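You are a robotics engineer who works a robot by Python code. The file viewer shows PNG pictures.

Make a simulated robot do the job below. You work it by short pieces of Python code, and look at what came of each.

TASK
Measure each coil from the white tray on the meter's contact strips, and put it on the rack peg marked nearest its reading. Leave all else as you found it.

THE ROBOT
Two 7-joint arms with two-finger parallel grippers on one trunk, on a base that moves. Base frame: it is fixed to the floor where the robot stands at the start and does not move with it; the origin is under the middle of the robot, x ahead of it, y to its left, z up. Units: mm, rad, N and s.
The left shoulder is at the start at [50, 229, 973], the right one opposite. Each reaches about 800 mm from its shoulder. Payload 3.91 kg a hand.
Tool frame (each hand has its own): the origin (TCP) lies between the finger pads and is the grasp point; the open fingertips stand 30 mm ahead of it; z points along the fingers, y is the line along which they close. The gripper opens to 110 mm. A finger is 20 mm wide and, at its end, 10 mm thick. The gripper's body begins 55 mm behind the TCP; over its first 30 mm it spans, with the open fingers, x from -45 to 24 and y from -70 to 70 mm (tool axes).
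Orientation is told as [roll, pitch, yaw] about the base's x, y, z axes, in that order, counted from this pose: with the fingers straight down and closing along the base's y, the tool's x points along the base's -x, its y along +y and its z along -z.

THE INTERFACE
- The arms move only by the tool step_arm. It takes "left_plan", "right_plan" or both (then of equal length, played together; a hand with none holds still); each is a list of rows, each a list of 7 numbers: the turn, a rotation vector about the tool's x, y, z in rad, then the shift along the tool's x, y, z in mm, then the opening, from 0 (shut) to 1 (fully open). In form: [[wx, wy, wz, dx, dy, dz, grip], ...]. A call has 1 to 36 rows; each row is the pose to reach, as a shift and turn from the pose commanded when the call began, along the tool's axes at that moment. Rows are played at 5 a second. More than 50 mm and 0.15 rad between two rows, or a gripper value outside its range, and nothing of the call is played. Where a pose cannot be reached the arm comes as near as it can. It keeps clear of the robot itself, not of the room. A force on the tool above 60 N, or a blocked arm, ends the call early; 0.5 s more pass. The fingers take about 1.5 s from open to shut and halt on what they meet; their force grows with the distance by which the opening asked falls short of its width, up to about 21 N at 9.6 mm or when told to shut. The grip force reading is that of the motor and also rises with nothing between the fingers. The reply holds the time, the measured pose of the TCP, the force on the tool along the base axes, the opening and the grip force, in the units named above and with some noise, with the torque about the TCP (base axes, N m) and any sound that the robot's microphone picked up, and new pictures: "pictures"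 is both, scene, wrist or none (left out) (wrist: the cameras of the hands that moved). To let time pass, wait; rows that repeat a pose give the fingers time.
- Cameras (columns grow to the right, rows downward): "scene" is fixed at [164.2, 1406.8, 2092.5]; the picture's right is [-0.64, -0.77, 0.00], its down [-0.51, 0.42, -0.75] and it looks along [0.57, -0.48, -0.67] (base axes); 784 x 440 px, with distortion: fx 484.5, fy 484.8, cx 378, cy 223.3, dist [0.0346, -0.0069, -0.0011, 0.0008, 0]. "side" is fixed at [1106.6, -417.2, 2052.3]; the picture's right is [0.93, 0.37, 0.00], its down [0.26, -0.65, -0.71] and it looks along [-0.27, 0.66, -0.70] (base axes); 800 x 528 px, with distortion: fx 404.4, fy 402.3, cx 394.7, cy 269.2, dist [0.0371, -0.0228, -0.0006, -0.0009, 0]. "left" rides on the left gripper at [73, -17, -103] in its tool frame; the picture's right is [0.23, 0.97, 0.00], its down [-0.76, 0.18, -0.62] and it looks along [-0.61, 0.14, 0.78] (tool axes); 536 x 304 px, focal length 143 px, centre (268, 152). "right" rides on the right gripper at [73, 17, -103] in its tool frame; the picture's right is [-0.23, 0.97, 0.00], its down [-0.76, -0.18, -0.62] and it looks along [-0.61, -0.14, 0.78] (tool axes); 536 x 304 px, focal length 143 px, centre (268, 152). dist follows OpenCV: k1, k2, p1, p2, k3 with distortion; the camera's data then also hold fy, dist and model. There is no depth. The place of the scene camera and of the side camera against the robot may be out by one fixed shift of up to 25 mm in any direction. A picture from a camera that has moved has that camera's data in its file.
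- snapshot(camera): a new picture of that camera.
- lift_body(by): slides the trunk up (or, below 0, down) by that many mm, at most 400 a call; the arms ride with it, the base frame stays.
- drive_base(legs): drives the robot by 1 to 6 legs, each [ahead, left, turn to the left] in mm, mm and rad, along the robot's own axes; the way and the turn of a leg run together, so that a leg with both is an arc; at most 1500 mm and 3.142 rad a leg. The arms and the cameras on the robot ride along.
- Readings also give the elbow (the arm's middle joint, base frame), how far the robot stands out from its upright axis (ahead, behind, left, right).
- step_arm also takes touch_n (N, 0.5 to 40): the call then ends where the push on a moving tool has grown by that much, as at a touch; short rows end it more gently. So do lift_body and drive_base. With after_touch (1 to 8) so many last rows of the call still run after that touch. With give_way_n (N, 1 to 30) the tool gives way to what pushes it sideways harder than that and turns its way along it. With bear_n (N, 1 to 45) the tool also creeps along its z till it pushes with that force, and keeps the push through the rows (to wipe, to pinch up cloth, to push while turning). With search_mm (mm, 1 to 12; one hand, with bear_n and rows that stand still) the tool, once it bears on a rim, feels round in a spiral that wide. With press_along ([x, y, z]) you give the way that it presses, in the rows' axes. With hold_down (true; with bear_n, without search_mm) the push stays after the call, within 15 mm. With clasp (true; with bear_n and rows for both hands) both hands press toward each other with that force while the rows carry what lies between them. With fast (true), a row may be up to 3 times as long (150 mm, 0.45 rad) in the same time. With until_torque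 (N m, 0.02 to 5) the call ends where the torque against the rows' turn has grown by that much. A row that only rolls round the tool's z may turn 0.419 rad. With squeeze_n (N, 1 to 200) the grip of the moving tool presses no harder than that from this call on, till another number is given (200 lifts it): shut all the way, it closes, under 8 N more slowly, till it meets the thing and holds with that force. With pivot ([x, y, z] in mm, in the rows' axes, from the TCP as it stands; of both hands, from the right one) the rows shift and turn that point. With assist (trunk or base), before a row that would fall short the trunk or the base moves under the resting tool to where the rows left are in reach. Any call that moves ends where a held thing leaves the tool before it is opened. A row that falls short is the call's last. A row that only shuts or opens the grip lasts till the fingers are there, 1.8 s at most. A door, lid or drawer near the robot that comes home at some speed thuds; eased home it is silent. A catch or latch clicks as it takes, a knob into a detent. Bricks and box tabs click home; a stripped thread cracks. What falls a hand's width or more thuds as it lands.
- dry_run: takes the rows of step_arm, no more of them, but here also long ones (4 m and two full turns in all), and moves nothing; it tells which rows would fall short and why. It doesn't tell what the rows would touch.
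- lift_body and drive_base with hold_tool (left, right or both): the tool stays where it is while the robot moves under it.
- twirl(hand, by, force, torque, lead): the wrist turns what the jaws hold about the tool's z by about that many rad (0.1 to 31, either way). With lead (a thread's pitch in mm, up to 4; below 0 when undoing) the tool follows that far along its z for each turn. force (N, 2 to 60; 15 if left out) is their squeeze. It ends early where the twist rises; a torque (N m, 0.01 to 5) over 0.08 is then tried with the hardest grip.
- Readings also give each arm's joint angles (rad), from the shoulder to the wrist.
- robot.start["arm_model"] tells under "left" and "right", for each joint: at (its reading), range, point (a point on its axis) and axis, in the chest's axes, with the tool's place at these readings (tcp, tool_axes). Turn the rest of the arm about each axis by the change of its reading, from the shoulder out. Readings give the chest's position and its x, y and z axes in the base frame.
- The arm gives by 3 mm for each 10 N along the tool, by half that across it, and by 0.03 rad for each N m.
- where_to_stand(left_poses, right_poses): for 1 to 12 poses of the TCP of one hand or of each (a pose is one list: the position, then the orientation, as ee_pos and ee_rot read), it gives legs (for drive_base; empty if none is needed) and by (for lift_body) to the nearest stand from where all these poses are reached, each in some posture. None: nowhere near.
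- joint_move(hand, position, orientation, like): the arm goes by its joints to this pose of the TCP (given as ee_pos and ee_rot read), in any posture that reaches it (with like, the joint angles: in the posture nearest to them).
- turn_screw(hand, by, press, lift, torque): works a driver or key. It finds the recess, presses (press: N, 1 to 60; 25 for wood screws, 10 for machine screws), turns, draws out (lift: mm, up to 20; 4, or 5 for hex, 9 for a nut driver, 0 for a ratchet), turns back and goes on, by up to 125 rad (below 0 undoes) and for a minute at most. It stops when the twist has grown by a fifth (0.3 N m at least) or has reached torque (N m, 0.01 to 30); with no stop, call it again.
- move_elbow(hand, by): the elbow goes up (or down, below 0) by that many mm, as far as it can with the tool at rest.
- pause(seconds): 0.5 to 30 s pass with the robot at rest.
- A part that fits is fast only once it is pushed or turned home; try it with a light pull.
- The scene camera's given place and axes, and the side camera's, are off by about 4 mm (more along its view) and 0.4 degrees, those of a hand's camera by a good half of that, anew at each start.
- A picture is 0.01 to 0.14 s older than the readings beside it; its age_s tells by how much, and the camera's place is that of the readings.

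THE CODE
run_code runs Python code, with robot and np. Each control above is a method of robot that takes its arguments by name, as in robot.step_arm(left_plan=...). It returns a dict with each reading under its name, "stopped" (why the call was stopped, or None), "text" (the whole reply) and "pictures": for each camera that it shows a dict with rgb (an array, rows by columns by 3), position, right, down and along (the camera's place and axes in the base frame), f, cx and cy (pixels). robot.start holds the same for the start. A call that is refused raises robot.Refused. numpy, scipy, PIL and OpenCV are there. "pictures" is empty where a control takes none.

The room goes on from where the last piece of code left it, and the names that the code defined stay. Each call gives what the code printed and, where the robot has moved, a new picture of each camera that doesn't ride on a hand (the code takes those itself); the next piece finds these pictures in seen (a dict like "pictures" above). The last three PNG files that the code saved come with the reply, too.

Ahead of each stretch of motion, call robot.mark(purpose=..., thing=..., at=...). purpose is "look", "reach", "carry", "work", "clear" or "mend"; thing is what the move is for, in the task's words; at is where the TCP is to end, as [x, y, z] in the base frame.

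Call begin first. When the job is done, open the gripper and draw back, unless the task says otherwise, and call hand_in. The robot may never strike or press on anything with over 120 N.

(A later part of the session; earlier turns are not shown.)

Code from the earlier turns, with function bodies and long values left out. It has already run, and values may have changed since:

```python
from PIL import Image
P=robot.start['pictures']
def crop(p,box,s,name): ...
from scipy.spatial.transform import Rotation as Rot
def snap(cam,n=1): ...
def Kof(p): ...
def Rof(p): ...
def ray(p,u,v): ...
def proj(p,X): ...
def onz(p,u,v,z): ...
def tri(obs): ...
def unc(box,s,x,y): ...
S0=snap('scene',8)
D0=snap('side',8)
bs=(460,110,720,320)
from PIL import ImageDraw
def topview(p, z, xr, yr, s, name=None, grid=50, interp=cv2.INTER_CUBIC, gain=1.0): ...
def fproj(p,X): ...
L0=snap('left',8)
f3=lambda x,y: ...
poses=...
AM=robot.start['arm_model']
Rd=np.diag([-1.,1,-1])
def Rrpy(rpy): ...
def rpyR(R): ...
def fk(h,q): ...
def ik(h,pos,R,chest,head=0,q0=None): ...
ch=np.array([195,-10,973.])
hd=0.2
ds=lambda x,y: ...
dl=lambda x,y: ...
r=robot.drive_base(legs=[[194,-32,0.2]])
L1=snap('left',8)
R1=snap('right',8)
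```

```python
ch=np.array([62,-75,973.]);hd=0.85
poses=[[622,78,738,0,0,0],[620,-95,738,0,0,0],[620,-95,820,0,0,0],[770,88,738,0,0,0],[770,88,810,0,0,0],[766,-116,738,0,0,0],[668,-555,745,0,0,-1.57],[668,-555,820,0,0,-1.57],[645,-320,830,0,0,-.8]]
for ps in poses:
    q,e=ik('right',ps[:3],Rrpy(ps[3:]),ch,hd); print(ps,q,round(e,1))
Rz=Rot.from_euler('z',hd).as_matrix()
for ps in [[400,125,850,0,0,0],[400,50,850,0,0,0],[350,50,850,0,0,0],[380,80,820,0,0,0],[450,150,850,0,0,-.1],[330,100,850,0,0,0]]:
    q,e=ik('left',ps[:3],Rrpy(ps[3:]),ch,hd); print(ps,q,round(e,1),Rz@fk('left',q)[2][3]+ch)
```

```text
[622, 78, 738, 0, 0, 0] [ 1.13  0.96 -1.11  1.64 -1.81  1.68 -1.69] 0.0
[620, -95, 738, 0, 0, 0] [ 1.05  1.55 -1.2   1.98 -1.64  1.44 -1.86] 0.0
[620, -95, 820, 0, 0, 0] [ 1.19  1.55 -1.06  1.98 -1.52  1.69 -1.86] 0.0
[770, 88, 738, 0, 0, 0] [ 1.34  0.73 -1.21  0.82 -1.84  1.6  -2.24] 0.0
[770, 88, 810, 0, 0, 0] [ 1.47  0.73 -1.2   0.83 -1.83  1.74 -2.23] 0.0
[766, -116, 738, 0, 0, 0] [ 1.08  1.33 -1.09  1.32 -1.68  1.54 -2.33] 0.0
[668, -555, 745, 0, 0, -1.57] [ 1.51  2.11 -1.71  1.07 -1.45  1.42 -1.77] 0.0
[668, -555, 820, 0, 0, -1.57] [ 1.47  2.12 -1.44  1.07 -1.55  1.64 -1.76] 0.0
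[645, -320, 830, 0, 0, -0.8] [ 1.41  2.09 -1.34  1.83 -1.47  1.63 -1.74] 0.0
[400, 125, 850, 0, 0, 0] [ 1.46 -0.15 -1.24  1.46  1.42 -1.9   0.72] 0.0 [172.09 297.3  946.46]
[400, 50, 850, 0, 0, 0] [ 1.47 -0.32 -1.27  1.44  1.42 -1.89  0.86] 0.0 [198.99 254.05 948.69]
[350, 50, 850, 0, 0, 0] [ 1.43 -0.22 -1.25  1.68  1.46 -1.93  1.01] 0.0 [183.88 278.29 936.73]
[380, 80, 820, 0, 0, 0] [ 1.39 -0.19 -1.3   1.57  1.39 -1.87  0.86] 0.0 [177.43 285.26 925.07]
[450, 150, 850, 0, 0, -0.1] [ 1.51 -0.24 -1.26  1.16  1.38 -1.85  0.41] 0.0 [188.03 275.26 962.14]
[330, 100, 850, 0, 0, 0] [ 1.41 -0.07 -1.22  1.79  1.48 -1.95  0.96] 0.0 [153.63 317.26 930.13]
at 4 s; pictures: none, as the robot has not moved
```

```python
robot.mark(purpose="reach",thing="coils on the white tray",at=[469,14,891])
r=robot.drive_base(legs=[[-39,-55,0.78]])
print(r['text'])
L2=snap('left',8);R2=snap('right',8)
crop(L2,(0,0,536,304),3,'a.png');crop(R2,(0,0,536,304),3,'b.png')
```

```text
clock: 6.5
left_ee_pos: [230.0, 307.5, 849.5]
left_ee_rot: [0.0, 0.0, 0.843]
left_contact_force: [-0.9, 0.0, 0.1]
left_torque: [0.01, 0.02, -0.01]
left_finger_gap: 110.0
left_gripper_force: 0.0
left_joint angles: [1.306, 0.579, -1.037, 1.979, 1.511, -2.011, 1.326]
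left_elbow: [-22.2, 416.0, 914.3]
right_ee_pos: [464.5, 11.2, 891.1]
right_ee_rot: [0.0, -0.001, 0.842]
right_contact_force: [-0.6, 0.0, -0.3]
right_torque: [0.0, 0.02, 0.02]
right_finger_gap: 110.0
right_gripper_force: 0.0
right_joint angles: [1.356, 1.052, -0.908, 2.227, -1.354, 2.011, -1.953]
right_elbow: [569.0, -238.9, 953.2]
trunk travel left (down, up): [-193.0, 310.0]
robot x, y, heading: [55.5, -69.4, 0.838]
stands out: [442.0, 295.0, 454.0, 560.0]
chest position: [57.6, -71.5, 973.6]
chest axes: [[0.6671, 0.745, 0.0], [-0.745, 0.6671, 0.0001], [0.0, -0.0001, 1.0]]
stops so far: 1
at 7 s; pictures: scene, side, a.png, b.png
```

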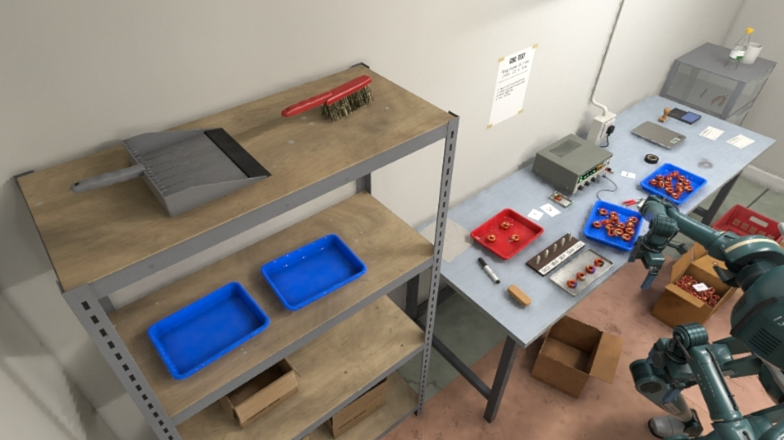

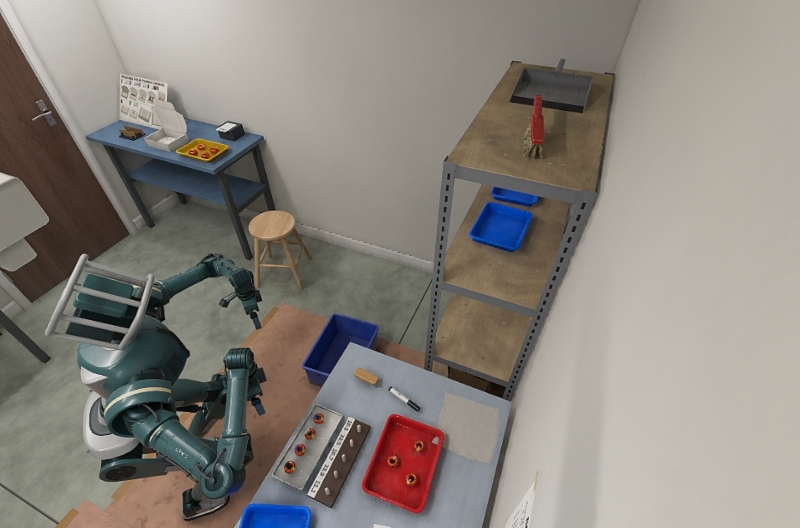

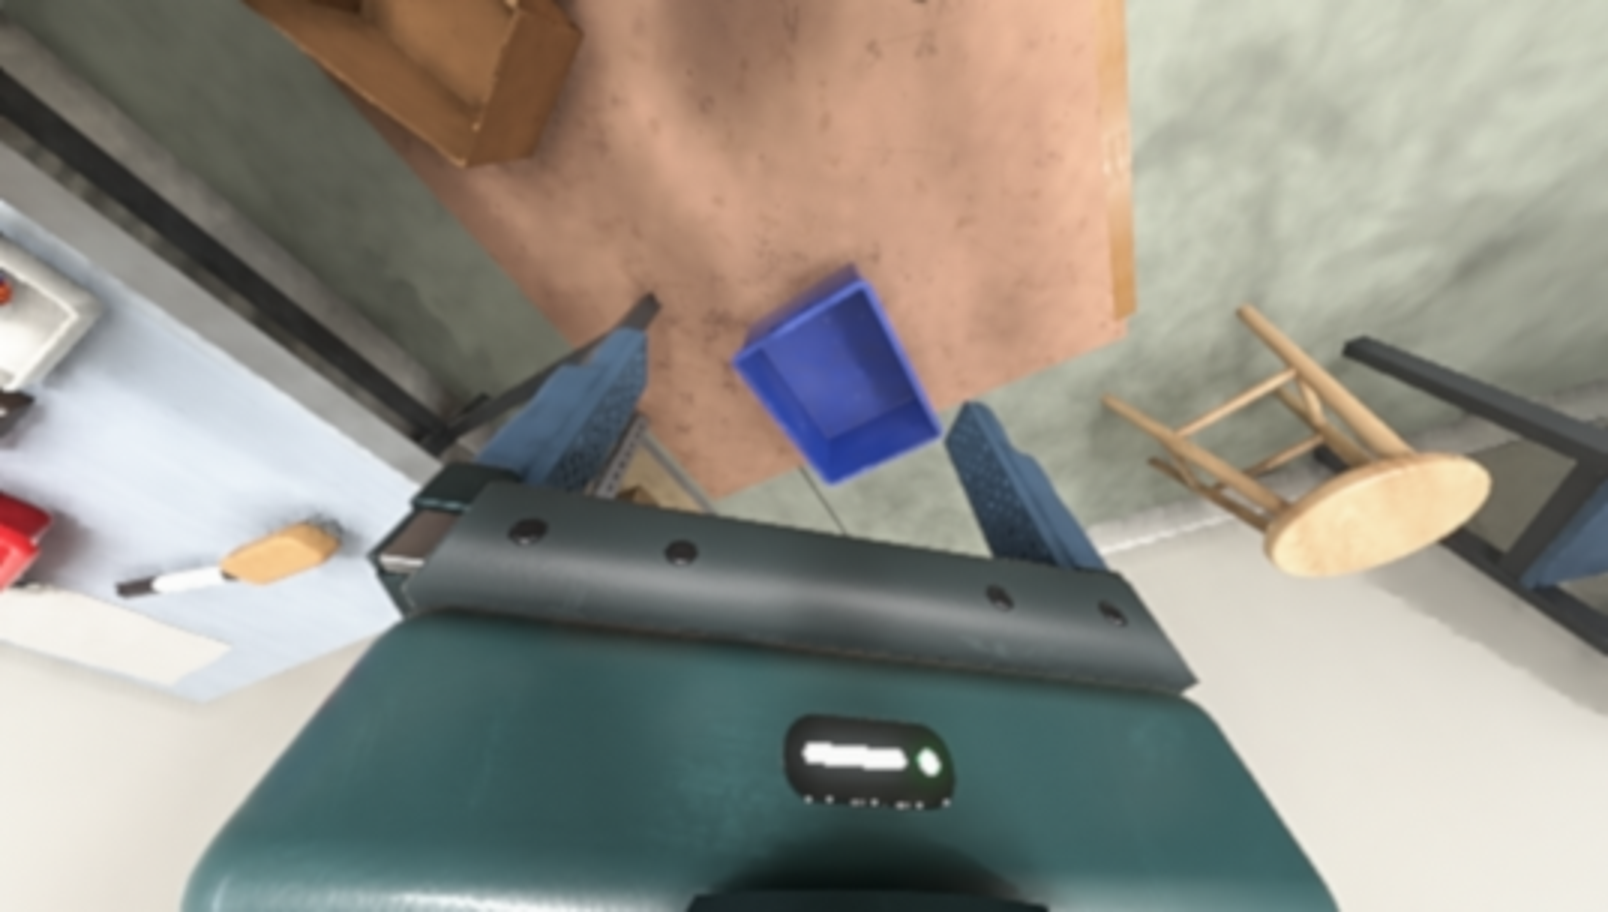

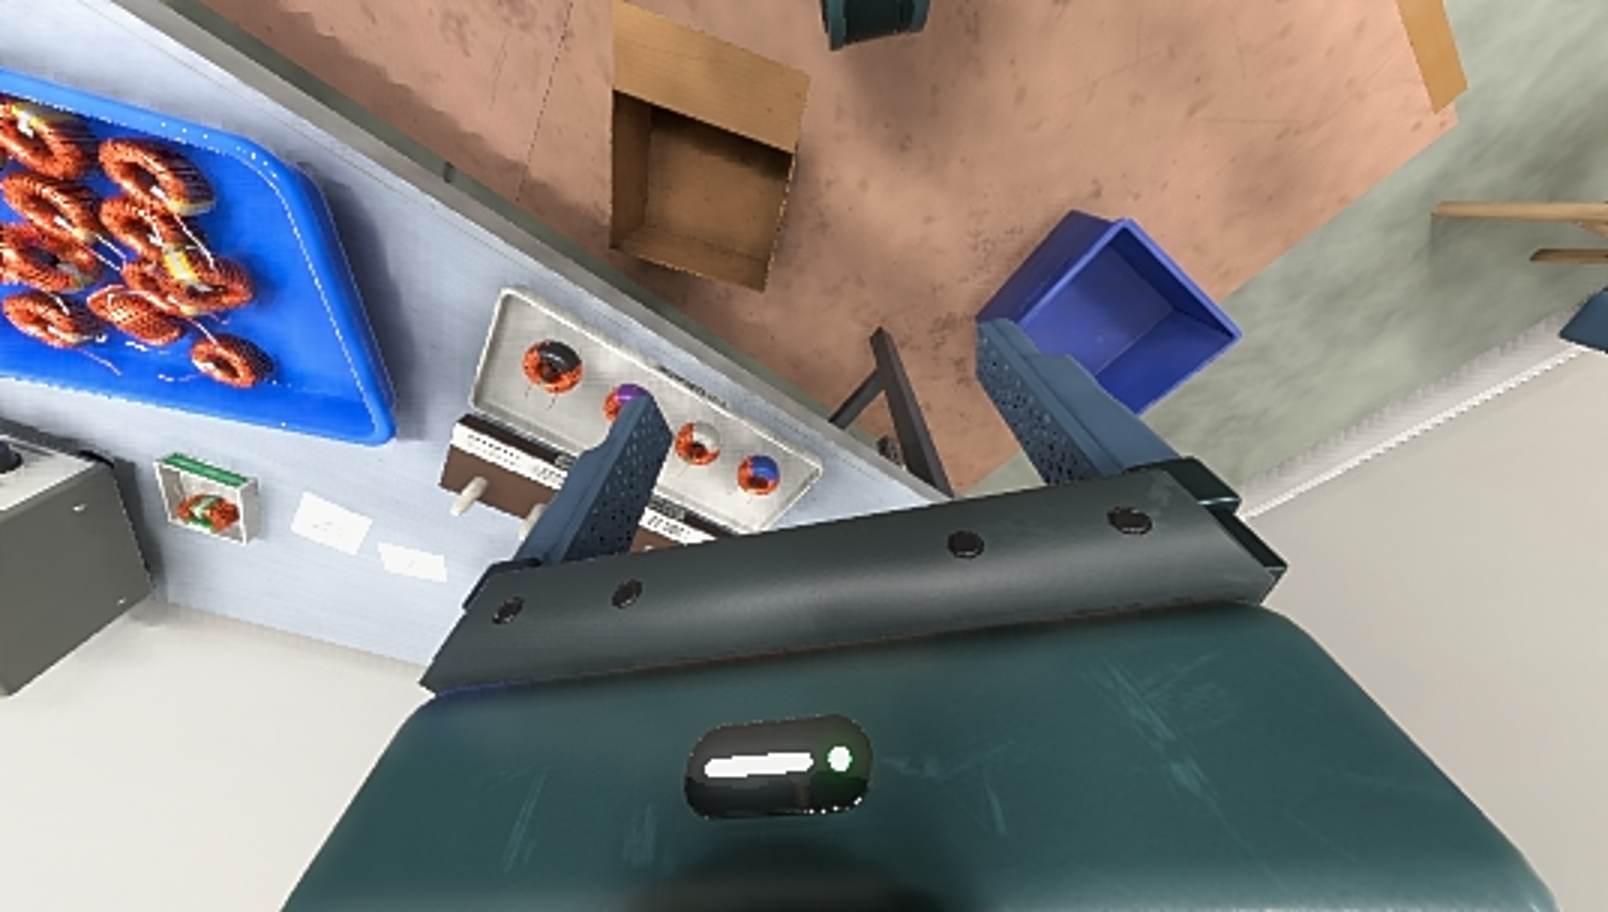

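```python
r=robot.snapshot(camera='right'); print(r.keys()); print(r['text'])
for i in range(4):
    p=robot.snapshot(camera='right')['pictures']['right']; print(p['position'],np.round(p['along'],4).tolist())
topview(R2,712,(560,830),(-170,140),4,'a.png',grid=20)
topview(D0,712,(560,830),(-170,140),4,'b.png',grid=20)
```

```text
dict_keys(['stopped', 'text', 'taken', 'pictures'])
taken
[404.1 -31.6 994.7] [0.5119, 0.3573, -0.7812]
[404.1 -31.6 994.7] [0.5119, 0.3573, -0.7812]
[404.1 -31.6 994.7] [0.5119, 0.3573, -0.7812]
[404.1 -31.6 994.7] [0.5119, 0.3573, -0.7812]
at 7 s; pictures: a.png, b.png
```

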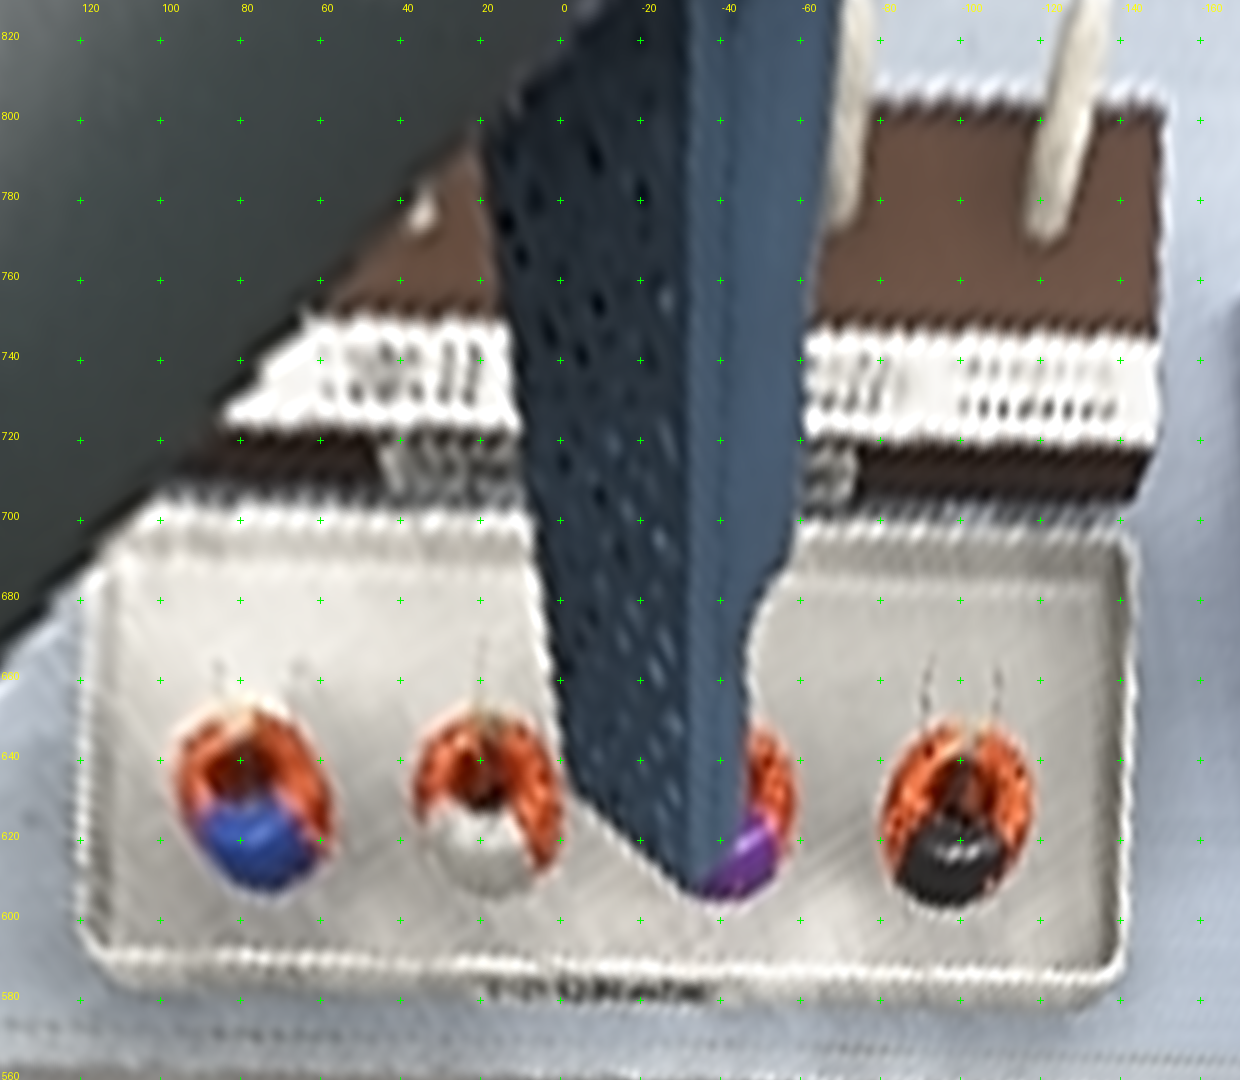

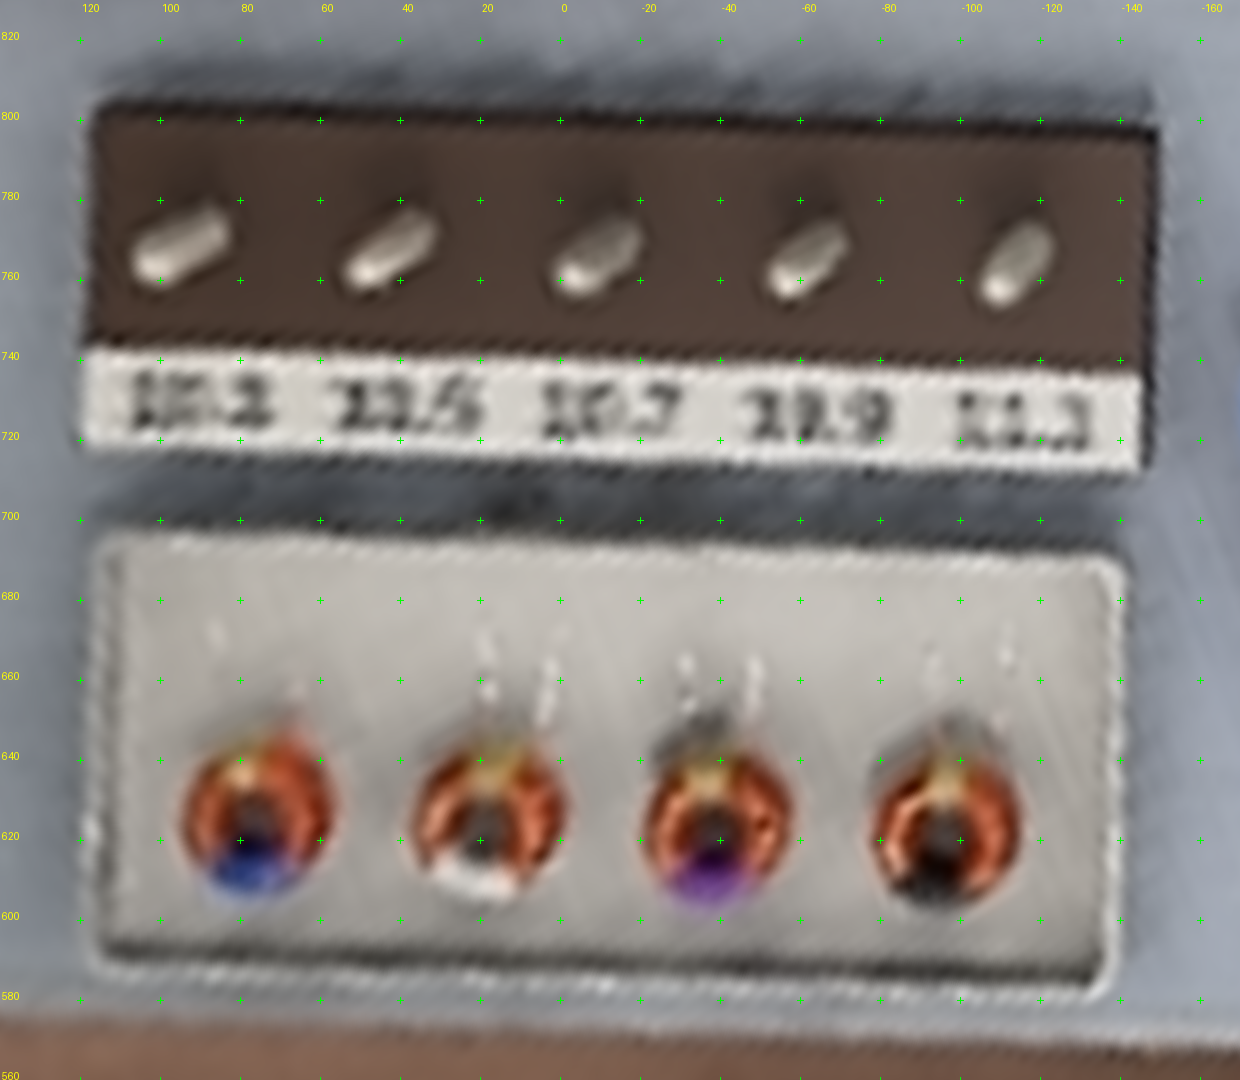

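```python
from scipy.spatial.transform import Slerp
CMD={'right':[np.array([464.8,11.3,891.2]),Rrpy([0,0,0.841]),1.0],'left':[np.array([230.0,307.5,849.5]),Rrpy([0,0,0.842]),1.0]}
def path(h,pts,rpy=None,gap=None,v=42,w=0.13,rad=30,n=None,rspan=(0,1),gspan=(0,1),ease=(1,1)):
    """smooth path through corner points pts (rounded), returns absolute poses"""
    p0,R0_,g0=CMD[h]; P_=[p0]+[np.array(p,float) for p in pts]
    D=[P_[0]]
    for i in range(1,len(P_)-1):
        a,b,c=P_[i-1:i+2]; la=np.linalg.norm(b-a);lc=np.linalg.norm(c-b)
        A=b+(a-b)/la*min(rad,la*.5);C=b+(c-b)/lc*min(rad*1.5,lc*.5)
        for t in np.linspace(0,1,15): D.append((1-t)**2*A+2*t*(1-t)*b+t*t*C)
    D.append(P_[-1]);D=np.array(D)
    s=np.r_[0,np.cumsum(np.linalg.norm(np.diff(D,axis=0),axis=1)+1e-9)];Ltot=s[-1]
    R1_=R0_ if rpy is None else Rrpy(rpy); g1=g0 if gap is None else gap/110
    rv=Rot.from_matrix(R1_@R0_.T).as_rotvec()
    def mk(n):
        k=min(3,n/2);t=np.arange(n)+.5
        sp=np.minimum(1,np.minimum(t/k if ease[0] else 1,(n-t)/k if ease[1] else 1))*np.ones(n)
        u=np.cumsum(sp)/sp.sum();out=[]
        for x in u:
            p=np.array([np.interp(x*Ltot,s,D[:,j]) for j in range(3)])
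            a=np.clip((x-rspan[0])/(rspan[1]-rspan[0]),0,1);b=np.clip((x-gspan[0])/(gspan[1]-gspan[0]),0,1)
            out.append([p,Rot.from_rotvec(rv*a).as_matrix()@R0_,g0+(g1-g0)*b])
        return out
    if n: return mk(n)
    for n in range(1,37):
        o=mk(n);q=[[p0,R0_,g0]]+o
        if all(np.linalg.norm(b[0]-a[0])<=v and Rot.from_matrix(b[1]@a[1].T).magnitude()<=w for a,b in zip(q,q[1:])): return o
    raise ValueError('too long')
def rows(h,ps):
    p0,R0_,_=CMD[h]
    return [[float(x) for x in np.r_[Rot.from_matrix(R0_.T@R).as_rotvec(),R0_.T@(p-p0),g]] for p,R,g in ps]
LAST={}
def play(h,ps,**kw):
    r=robot.step_arm(**{h+'_plan':rows(h,ps)},**kw);LAST['r']=r
    if r['stopped']:
        CMD[h]=[np.array(r[h+'_ee_pos'],float),Rrpy(r[h+'_ee_rot']),ps[-1][2]];print(r['text'])
    else:
        CMD[h]=list(ps[-1])
        print('cmd',CMD[h][0],'|',' '.join(f"{k}={r[h+'_'+k]}" for k in ('ee_pos','ee_rot','contact_force','torque','finger_gap','gripper_force','joint angles')),'chest',r['chest position'],'t',r['clock'])
        ex=[l for l in r['text'].split('\n') if not l.startswith(('left_','right_','clock','trunk','robot x','stands','chest','stops so'))]
        if ex: print(ex)
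    return r
def dry(h,ps): print(robot.dry_run(**{h+'_plan':rows(h,ps)})['text'])
ps=path('right',[[622,-96,800]],[0,0,-0.11],gap=48)
print(len(ps)); dry('right',ps)
```

```text
11
every row is in reach
at 7 s; pictures: scene, side
```

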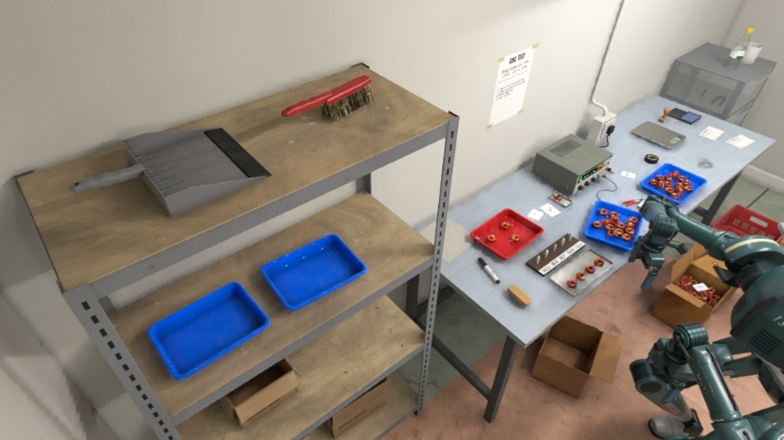

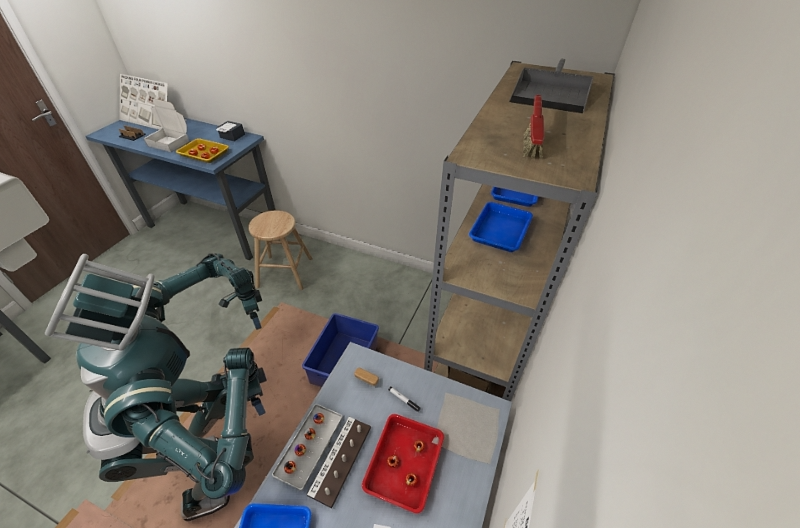

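```python
robot.mark(purpose="reach",thing="black-marked coil on the white tray",at=[622,-96,736])
r=play('right',ps)
R3=snap('right',8)
crop(R3,(0,0,536,304),3,'a.png');topview(R3,712,(560,830),(-170,140),4,'b.png',grid=20)
```

```text
cmd [622. -96. 800.] | ee_pos=[622.9, -96.9, 800.5] ee_rot=[-0.005, 0.0, -0.11] contact_force=[0.3, -0.4, -0.3] torque=[-0.01, 0.01, -0.02] finger_gap=49.3 gripper_force=0.1 joint angles=[1.246, 1.546, -1.183, 1.96, -1.555, 1.637, -1.777] chest [57.5, -71.5, 973.4] t 9.1
["right joints allow a turn about the tool's z of: [4.712, -1.222]"]
at 9 s; pictures: scene, side, a.png, b.png
```

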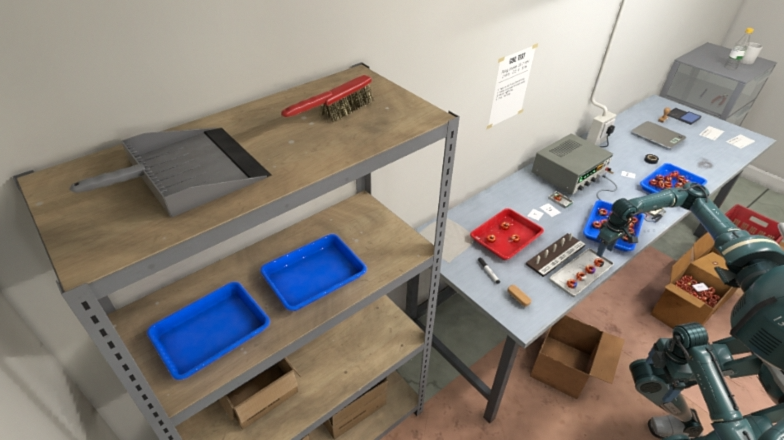

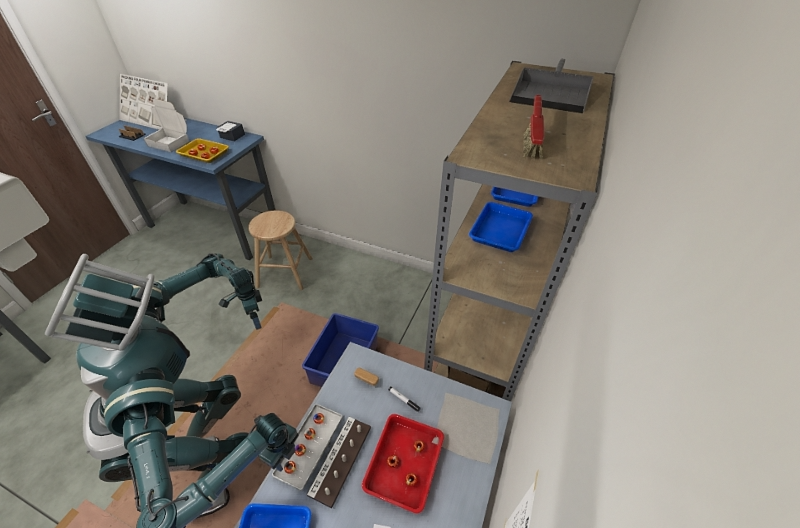

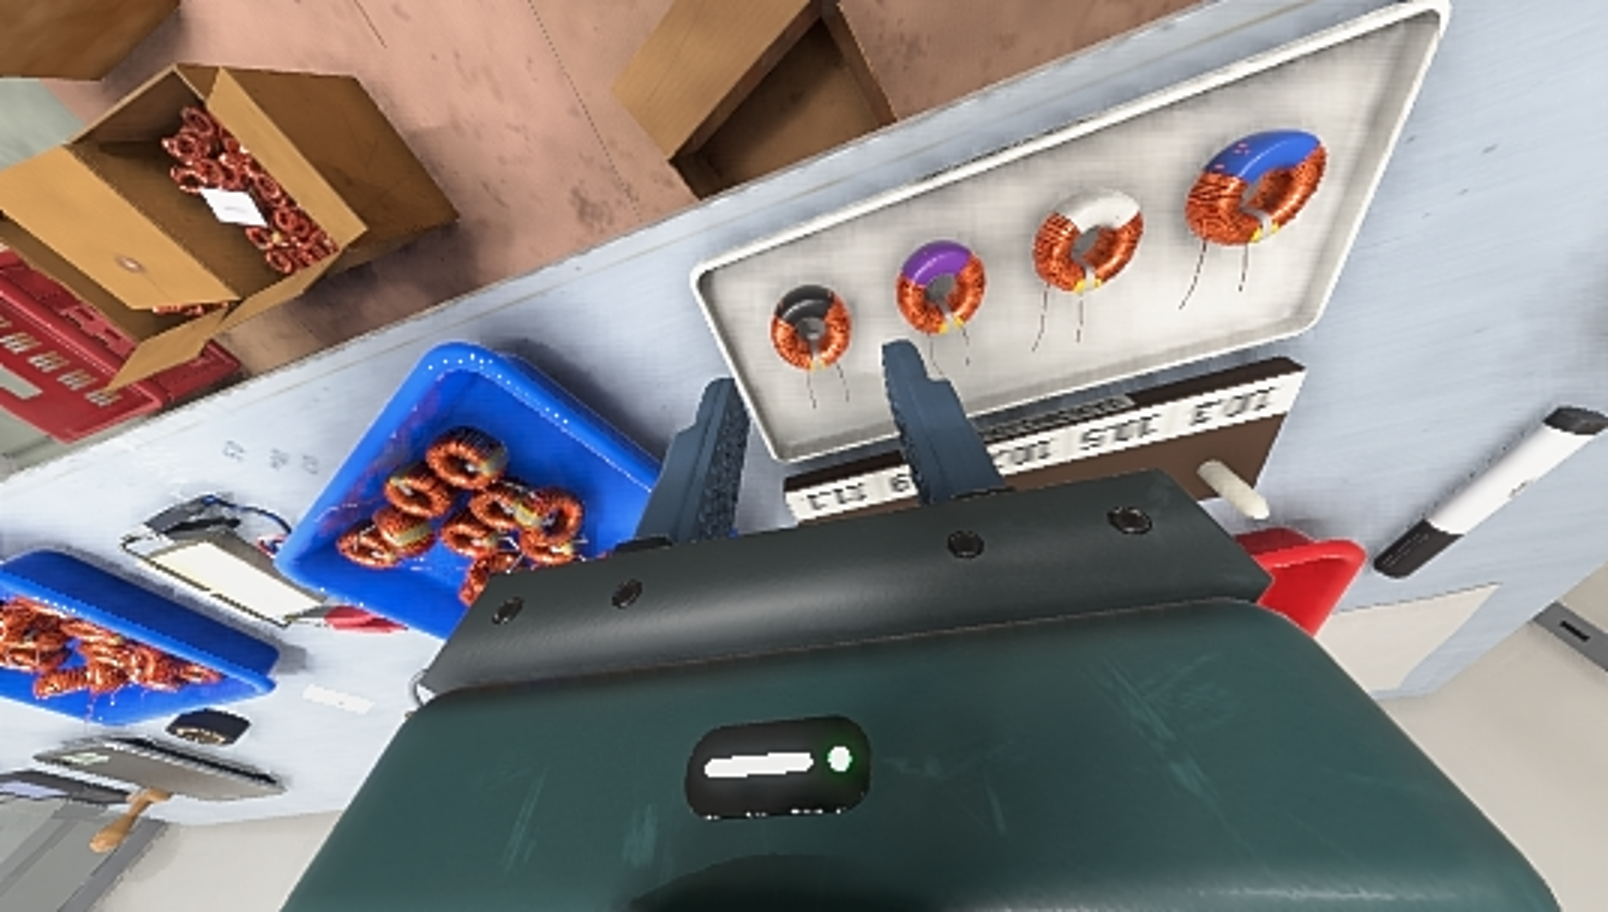

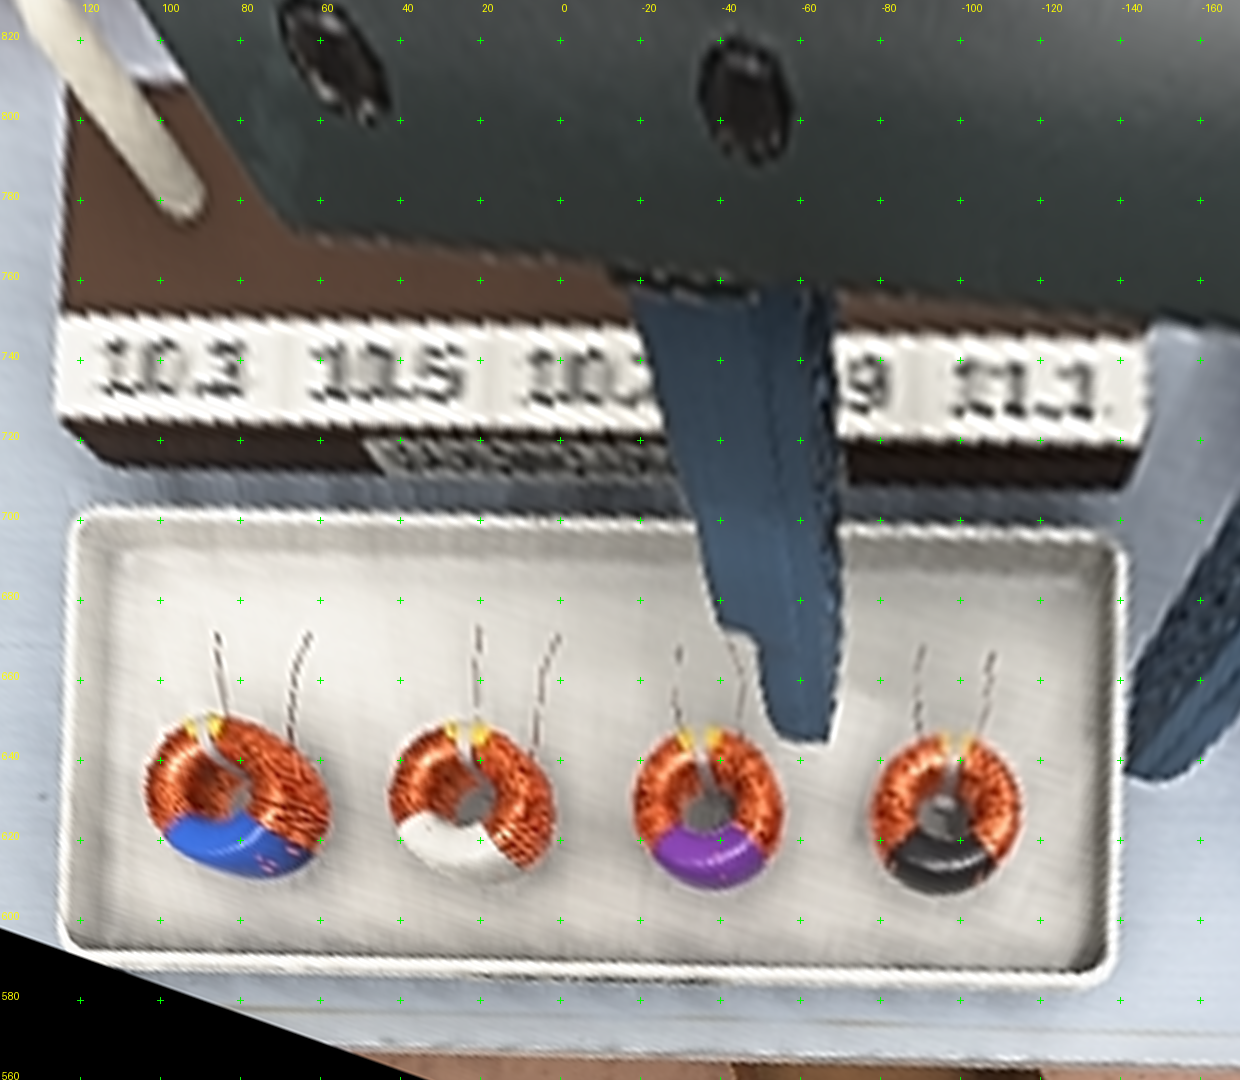

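```python
CT={'right':(np.array([73.,17,-103]),None)}
# camera in tool frame from start data
def camtool(p,pos,rpy):
    R=Rrpy(rpy);return R.T@(p['position']-np.array(pos)),R.T@Rof(p)
tc,Rc=camtool(R3,r['right_ee_pos'],r['right_ee_rot']);print(tc);print(np.round(Rc,4).tolist())
tc0,Rc0=camtool(P['right'],robot.start['right_ee_pos'],robot.start['right_ee_rot']);print(tc0);print(np.round(Rc0,4).tolist())
tc=np.array([73.,17,-103]); al=np.array([-73,-17,93.4]);al/=np.linalg.norm(al); ri=np.array([-17,73,0.]);ri/=np.linalg.norm(ri); Rc=np.array([ri,np.cross(al,ri),al]).T;print(np.round(Rc,4).tolist())
def toolcam(p):
    # camera in a frame with the origin at the TCP and axes as base when rpy=0
    q=dict(p);q['position']=Rd@tc;M=Rd@Rc;q['right'],q['down'],q['along']=M.T;return q
def overlay(p,box,s,lines,name,rot=False):
    im=Image.fromarray(p['rgb']).crop(box); im=im.resize((int(im.width*s),int(im.height*s)),Image.BICUBIC);d=ImageDraw.Draw(im)
    for L,c in lines:
        uv=(fproj(p,np.array(L,float))+.5-np.array(box[:2]))*s
        if len(uv)==1: d.ellipse([uv[0,0]-3,uv[0,1]-3,uv[0,0]+3,uv[0,1]+3],outline=c)
        else: d.line([tuple(x) for x in uv],fill=c)
    if rot: im=im.rotate(180)
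    im.save(name)
def fing(g):
    L=[]
    for sg in (-1,1):
        y=sg*g/2;L.append(([[-10,y,20],[-10,y,-30],[10,y,-30],[10,y,20]],'yellow'));L.append(([[-10,y,-30],[-10,y+sg*10,-30],[-10,y+sg*10,-10]],'lime'))
    return L
overlay(toolcam(R3),(200,70,345,190),10,fing(48),'a.png')
im=Image.fromarray(R3['rgb']).crop((30,155,150,225)).resize((1440,840),Image.BICUBIC);im.save('b.png')
topview(R3,722,(570,790),(-640,-420),5,'c.png',grid=20)
```

```text
[  73.34   16.74 -103.68]
[[-0.2289, -0.7608, -0.6072], [0.9734, -0.1792, -0.1426], [-0.0004, -0.6236, 0.7817]]
[  72.89   16.9  -102.76]
[[-0.2274, -0.7619, -0.6062], [0.9738, -0.1783, -0.1412], [-0.0005, -0.6225, 0.7827]]
[[-0.2268, -0.7596, -0.6096], [0.9739, -0.1769, -0.142], [0.0, -0.6259, 0.7799]]
at 9 s; pictures: a.png, b.png, c.png
```

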